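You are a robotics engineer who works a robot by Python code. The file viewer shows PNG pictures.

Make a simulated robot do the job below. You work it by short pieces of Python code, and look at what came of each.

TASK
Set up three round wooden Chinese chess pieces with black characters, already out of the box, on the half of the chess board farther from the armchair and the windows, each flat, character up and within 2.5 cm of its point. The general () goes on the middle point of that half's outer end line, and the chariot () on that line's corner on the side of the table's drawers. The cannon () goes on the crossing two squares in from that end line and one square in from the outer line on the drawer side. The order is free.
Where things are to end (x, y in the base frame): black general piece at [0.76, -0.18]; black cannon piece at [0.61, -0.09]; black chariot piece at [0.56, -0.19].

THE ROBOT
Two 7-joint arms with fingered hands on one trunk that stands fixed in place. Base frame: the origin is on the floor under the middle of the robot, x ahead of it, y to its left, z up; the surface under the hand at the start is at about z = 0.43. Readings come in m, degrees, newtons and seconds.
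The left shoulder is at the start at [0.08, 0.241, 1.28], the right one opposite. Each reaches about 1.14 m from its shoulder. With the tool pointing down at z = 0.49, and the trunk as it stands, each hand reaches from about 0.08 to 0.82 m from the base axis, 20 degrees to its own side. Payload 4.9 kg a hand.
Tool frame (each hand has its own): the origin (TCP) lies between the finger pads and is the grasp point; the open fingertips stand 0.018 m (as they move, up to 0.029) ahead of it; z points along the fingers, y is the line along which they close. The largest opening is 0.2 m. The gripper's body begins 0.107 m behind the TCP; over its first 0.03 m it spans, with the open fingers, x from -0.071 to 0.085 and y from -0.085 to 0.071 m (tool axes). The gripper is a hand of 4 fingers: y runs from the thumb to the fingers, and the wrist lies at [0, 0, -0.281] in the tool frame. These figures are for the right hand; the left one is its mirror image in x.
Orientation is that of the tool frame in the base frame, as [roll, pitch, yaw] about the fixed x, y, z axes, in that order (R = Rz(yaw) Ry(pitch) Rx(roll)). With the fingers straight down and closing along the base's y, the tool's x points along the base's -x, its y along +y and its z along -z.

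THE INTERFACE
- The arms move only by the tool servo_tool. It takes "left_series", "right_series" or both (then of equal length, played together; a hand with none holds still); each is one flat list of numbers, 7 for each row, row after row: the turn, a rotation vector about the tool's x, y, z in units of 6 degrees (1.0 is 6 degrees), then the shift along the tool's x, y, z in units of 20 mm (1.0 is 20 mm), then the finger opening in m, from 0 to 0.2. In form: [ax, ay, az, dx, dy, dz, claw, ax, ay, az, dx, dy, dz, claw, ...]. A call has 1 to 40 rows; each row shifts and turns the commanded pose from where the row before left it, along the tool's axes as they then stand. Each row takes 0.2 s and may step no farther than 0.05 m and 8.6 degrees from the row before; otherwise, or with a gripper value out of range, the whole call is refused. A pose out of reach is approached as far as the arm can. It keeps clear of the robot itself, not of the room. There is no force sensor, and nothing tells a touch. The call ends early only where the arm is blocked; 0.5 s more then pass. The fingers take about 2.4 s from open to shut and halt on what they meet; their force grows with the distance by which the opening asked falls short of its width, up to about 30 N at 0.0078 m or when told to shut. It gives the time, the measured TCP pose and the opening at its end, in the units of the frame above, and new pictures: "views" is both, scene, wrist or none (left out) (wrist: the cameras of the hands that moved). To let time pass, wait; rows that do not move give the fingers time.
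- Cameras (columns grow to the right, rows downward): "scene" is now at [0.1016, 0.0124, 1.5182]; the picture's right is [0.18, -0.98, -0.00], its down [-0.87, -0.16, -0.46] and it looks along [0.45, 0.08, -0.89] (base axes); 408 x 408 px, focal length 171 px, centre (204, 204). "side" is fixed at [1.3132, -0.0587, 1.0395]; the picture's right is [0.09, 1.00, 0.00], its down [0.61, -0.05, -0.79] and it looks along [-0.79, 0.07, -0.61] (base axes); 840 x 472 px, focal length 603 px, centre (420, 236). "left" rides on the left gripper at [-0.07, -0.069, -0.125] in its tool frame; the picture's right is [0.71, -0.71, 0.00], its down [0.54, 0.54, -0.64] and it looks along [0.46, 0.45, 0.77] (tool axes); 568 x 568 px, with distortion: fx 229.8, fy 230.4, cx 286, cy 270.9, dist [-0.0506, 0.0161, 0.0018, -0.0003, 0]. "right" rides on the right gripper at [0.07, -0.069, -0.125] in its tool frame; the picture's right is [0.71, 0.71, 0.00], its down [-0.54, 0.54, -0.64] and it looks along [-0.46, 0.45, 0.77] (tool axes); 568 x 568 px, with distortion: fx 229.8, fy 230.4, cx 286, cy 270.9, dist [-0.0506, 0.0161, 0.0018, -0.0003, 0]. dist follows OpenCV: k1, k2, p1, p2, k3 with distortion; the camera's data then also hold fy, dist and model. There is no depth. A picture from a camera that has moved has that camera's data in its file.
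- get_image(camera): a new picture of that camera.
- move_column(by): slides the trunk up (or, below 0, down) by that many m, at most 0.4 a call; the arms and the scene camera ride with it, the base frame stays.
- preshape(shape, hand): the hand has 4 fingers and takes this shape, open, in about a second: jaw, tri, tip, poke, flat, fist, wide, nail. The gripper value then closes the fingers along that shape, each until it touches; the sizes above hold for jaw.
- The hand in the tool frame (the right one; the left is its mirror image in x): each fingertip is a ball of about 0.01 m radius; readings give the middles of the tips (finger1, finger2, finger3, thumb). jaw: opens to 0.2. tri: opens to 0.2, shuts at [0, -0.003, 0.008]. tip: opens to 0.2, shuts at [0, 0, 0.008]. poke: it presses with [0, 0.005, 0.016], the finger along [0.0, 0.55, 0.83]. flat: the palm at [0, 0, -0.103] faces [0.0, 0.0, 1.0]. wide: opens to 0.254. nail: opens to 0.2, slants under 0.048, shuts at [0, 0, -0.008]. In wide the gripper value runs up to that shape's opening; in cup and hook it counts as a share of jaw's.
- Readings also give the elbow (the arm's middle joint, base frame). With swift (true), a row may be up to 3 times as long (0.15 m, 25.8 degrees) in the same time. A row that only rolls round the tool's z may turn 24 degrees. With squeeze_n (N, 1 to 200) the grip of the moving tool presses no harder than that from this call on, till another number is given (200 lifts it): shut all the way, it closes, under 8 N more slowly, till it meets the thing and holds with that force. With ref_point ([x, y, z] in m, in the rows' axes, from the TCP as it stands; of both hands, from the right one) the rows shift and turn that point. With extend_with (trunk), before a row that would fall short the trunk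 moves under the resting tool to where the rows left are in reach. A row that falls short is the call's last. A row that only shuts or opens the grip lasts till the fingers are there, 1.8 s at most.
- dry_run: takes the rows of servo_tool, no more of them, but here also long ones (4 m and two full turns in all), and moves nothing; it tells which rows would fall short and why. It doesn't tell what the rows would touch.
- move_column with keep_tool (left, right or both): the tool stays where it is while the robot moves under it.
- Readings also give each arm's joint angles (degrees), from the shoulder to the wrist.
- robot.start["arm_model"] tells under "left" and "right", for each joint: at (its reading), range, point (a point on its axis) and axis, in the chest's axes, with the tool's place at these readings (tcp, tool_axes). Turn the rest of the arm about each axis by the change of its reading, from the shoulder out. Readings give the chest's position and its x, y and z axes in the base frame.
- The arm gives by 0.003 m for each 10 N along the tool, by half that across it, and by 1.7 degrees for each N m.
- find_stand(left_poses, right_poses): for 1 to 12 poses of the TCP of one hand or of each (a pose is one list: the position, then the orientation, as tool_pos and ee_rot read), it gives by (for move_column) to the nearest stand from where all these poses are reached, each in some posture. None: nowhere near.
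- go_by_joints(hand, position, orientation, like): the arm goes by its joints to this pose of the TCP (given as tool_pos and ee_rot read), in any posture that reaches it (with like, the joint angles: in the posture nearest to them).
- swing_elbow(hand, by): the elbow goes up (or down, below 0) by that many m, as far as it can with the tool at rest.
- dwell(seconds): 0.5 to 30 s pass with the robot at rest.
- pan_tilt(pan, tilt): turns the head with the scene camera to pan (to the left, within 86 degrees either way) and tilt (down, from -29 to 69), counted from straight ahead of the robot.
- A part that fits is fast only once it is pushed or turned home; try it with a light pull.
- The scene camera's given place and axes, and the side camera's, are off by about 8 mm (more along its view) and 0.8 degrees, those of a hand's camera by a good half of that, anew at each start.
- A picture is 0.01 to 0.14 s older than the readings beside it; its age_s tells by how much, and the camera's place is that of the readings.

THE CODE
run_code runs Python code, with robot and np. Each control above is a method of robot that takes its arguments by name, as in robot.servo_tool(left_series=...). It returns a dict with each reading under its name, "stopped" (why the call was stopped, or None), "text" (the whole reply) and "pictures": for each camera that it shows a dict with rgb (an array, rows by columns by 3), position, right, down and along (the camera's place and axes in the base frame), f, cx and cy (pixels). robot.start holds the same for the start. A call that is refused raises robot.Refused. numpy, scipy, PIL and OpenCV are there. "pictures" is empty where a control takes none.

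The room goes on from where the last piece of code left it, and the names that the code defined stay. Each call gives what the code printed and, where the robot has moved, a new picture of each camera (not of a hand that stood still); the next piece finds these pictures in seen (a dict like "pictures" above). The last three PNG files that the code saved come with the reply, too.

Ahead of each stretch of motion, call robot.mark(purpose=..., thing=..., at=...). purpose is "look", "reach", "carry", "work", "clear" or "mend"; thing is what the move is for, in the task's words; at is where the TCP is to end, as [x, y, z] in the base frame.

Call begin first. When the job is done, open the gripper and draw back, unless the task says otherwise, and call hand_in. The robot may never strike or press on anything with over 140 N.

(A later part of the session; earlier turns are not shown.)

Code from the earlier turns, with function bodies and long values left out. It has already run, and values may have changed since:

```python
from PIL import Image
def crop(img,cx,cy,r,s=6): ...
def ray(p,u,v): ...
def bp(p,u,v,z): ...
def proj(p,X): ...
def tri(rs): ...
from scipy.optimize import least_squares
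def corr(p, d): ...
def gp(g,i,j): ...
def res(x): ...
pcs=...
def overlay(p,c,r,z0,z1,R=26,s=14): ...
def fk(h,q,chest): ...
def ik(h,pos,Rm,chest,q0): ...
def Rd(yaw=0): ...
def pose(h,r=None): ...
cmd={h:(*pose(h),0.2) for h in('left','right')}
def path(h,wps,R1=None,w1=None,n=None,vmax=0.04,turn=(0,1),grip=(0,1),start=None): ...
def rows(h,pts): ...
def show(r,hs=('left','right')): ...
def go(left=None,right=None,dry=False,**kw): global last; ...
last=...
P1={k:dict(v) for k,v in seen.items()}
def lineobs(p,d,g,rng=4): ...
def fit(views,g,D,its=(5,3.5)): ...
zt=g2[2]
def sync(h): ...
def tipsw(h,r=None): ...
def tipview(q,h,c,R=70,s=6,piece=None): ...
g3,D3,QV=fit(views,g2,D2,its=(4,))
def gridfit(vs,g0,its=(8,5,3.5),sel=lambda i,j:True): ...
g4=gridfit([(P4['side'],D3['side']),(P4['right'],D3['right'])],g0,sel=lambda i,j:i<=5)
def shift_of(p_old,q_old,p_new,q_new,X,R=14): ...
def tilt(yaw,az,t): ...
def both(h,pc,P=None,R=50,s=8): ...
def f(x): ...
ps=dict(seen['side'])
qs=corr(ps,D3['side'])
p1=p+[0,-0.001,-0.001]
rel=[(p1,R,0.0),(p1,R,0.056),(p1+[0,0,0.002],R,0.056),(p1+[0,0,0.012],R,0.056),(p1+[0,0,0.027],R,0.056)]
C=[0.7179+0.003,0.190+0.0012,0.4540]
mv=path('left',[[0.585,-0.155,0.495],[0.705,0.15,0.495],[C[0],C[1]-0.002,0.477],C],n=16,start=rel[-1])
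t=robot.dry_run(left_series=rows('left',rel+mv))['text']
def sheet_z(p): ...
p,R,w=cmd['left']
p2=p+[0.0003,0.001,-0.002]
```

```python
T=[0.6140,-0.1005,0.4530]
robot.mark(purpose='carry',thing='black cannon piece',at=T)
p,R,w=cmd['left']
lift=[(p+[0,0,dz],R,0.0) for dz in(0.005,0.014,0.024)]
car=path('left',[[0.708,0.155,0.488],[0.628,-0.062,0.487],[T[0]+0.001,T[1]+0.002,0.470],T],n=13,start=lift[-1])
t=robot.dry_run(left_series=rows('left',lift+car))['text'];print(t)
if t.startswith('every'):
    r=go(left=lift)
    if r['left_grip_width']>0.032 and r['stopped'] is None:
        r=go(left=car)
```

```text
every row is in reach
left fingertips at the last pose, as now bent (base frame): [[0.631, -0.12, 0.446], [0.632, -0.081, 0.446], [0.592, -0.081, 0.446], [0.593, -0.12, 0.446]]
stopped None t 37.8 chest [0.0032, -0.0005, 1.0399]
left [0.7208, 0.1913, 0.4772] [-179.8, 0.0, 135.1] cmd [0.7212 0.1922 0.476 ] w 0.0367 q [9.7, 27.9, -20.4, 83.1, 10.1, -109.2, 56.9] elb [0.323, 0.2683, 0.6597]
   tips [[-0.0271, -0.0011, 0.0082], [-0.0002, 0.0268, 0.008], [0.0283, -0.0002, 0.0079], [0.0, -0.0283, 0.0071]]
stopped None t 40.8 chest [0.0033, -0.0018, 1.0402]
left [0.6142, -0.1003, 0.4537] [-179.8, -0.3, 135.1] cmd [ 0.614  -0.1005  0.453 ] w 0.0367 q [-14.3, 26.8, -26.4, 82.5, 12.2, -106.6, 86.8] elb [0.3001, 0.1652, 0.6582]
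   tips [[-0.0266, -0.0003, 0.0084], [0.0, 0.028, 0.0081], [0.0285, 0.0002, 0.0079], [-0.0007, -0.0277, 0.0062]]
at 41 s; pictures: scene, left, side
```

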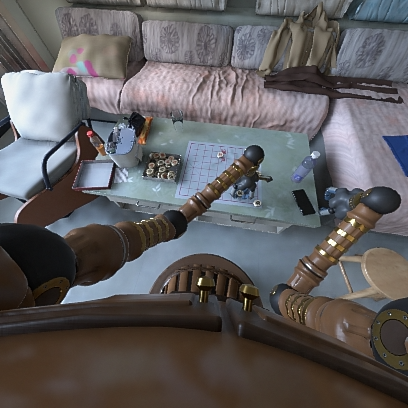

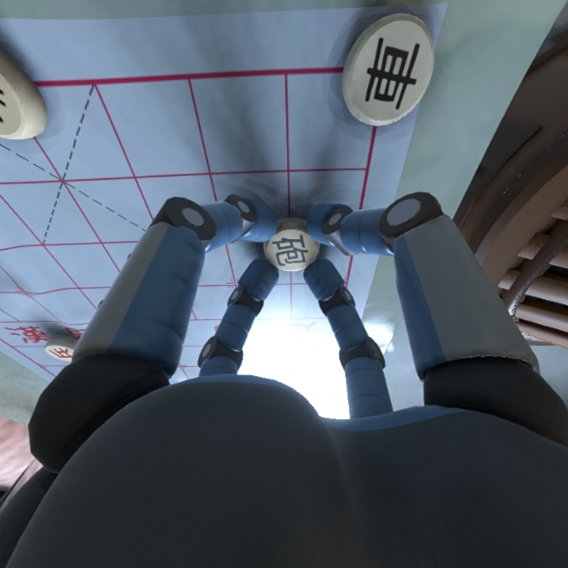

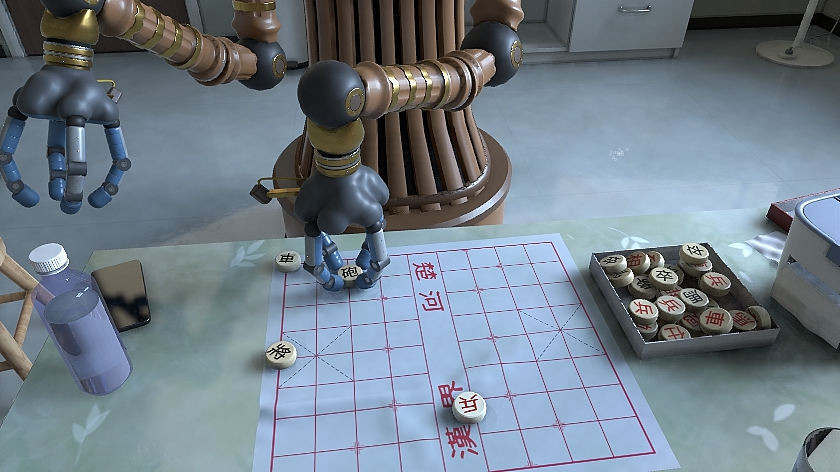

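```python
p,R,w=cmd['left']
rel=[(p,R,0.056),(p+[0,0,0.002],R,0.056),(p+[0,0,0.012],R,0.056),(p+[0,0,0.027],R,0.056)]
E=[0.60,0.10,0.62]
out=path('left',[[0.612,-0.08,0.525],E],tilt(-35,-20,28),0.10,n=10,turn=(0.03,0.9),grip=(0.25,0.9),start=rel[-1])
q=np.array(last['left_joint angles']);j6=[]
for pp,RR,w in out:
    q,e,er=ik('left',pp,RR,np.array([0.005,0,1.04]),q);j6.append((round(q[3]),round(q[5])))
print(j6)
t=robot.dry_run(left_series=rows('left',rel+out))['text'];print(t)
if t.startswith('every'):
    robot.mark(purpose='clear',thing='black cannon piece',at=E)
    r=go(left=rel+out)
```

```text
[(87, -111), (92, -112), (98, -113), (104, -113), (111, -113), (117, -112), (123, -110), (127, -108), (129, -107), (130, -108)]
every row is in reach
left fingertips at the last pose, as now bent (base frame): [[0.623, 0.085, 0.626], [0.619, 0.123, 0.618], [0.584, 0.115, 0.602], [0.588, 0.076, 0.612]]
stopped None t 44.9 chest [0.0038, -0.0018, 1.0402]
left [0.6016, 0.1018, 0.6218] [172.2, 26.8, 142.7] cmd [0.6  0.1  0.62] w 0.1006 q [3.4, 6.9, -17.8, 129.8, 4.9, -108.4, 72.1] elb [0.1747, 0.2339, 0.5997]
   tips [[-0.0603, 0.0004, 0.0087], [0.0006, 0.0601, 0.0078], [0.06, 0.0, 0.0084], [-0.0004, -0.0599, 0.0087]]
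at 45 s; pictures: scene, left, side
```

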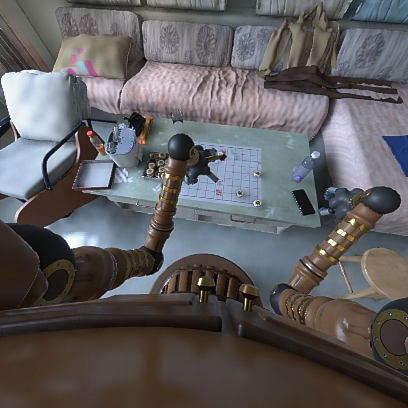

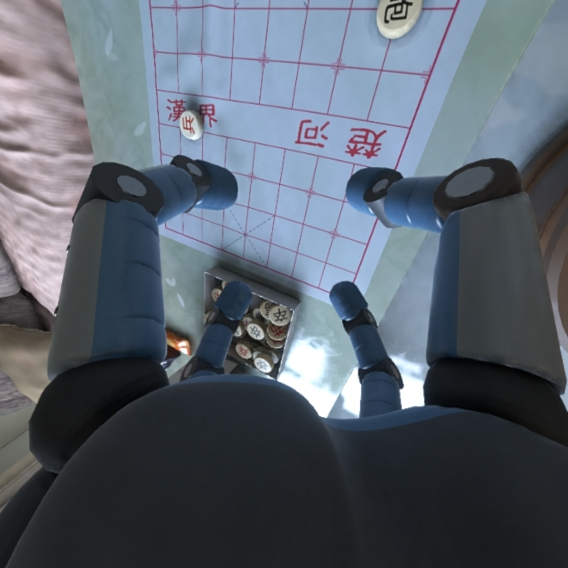

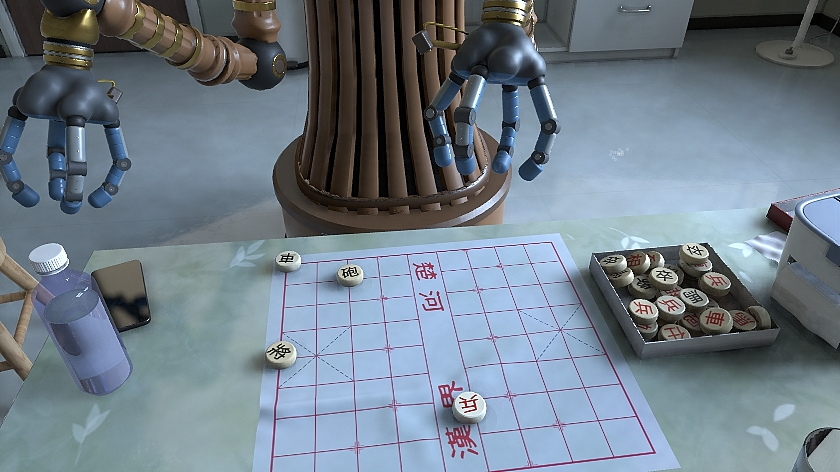

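```python
ps=dict(seen['side']);qs=corr(ps,D3['side'])
g5=gridfit([(ps,D3['side'])],g4,its=(4,3.5),sel=lambda i,j:i<=5)
W=Image.new('RGB',(3*560,560))
for k,(n,uv,ij,t) in enumerate([('general',(280.3,351.5),(4,0),(0.76,-0.18)),('cannon',(349.5,272.3),(1,2),(0.61,-0.09)),('chariot',(287.3,258.5),(0,0),(0.56,-0.19))]):
    X=bp(qs,*uv,0.445);print(n,X[:2].round(4),'to crossing',np.linalg.norm(X[:2]-gp(g5,*ij)[:2]).round(4),'to stated',np.linalg.norm(X[:2]-t).round(4))
    W.paste(overlay(qs,X,0.019,zt,zt+0.0135,R=28,s=10),(k*560,0))
W.save('a.png')
print('soldier',shift_of(P1['side'],qs,ps,qs,np.r_[pcs['sol'],0.445],R=10),pcs['sol'],'board turn deg',np.degrees(g5[3]-g3[3]))
Image.fromarray(ps['rgb']).resize((1680,944),Image.BICUBIC).save('b.png')
```

```text
[258] [ 0.5683 -0.2039  0.4314  0.0366  0.0492  0.0479] med px 0.09
general [ 0.7632 -0.1941] to crossing 0.0031 to stated 0.0145
cannon [ 0.6126 -0.1036] to crossing 0.003 to stated 0.0139
chariot [ 0.5698 -0.2005] to crossing 0.0037 to stated 0.0143
soldier (array([0.86930406, 0.04005647, 0.445     ]), 0.9414000511169434) [0.8669 0.0489] board turn deg 1.1006758099473635
at 45 s; pictures: a.png, b.png
```

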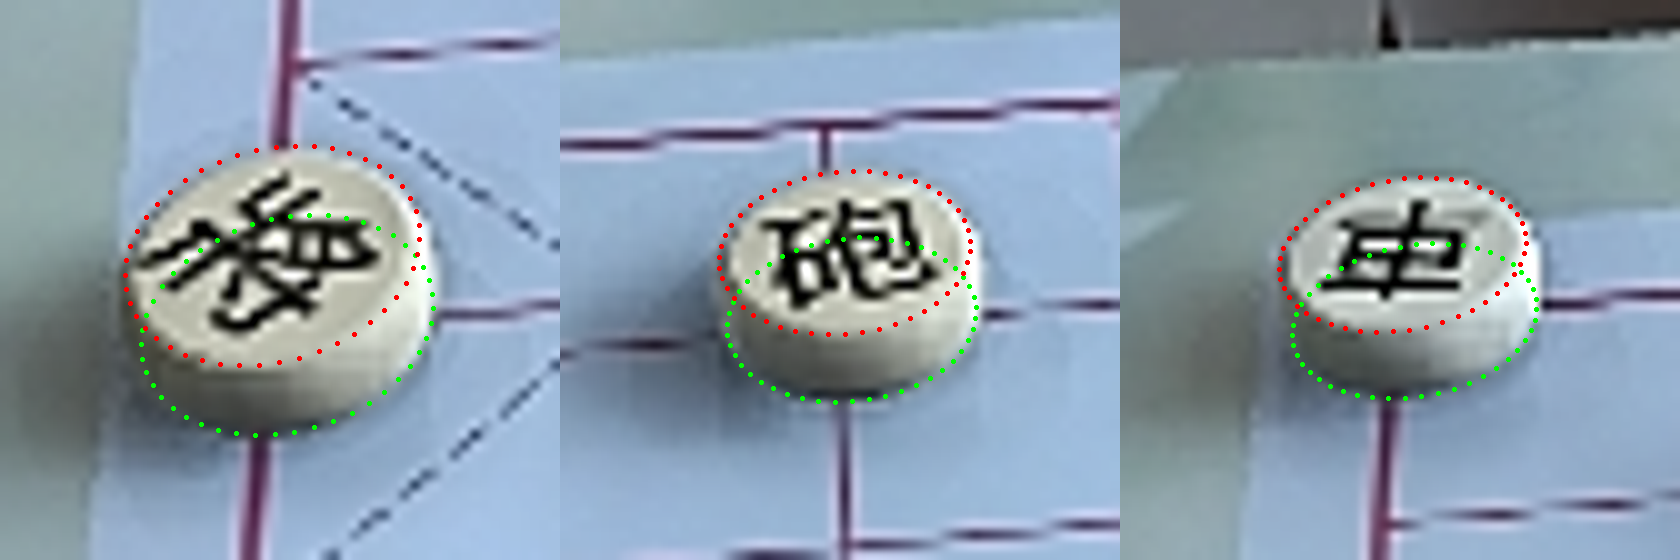

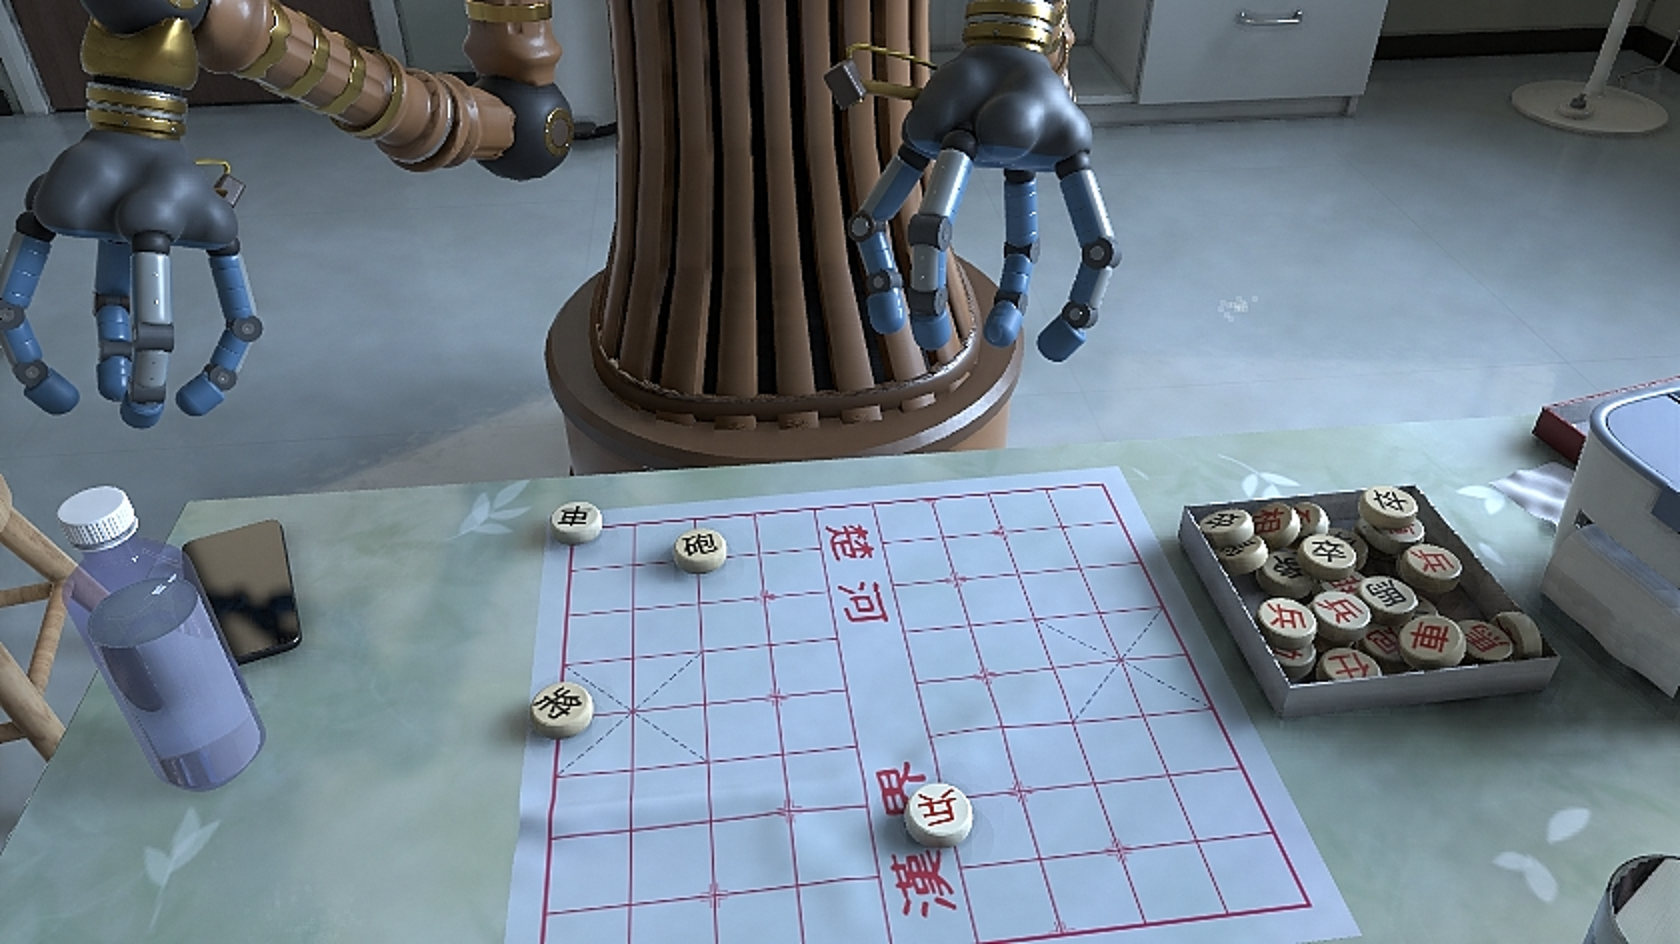

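Request:
hand_in()

```text
Handed in.
```

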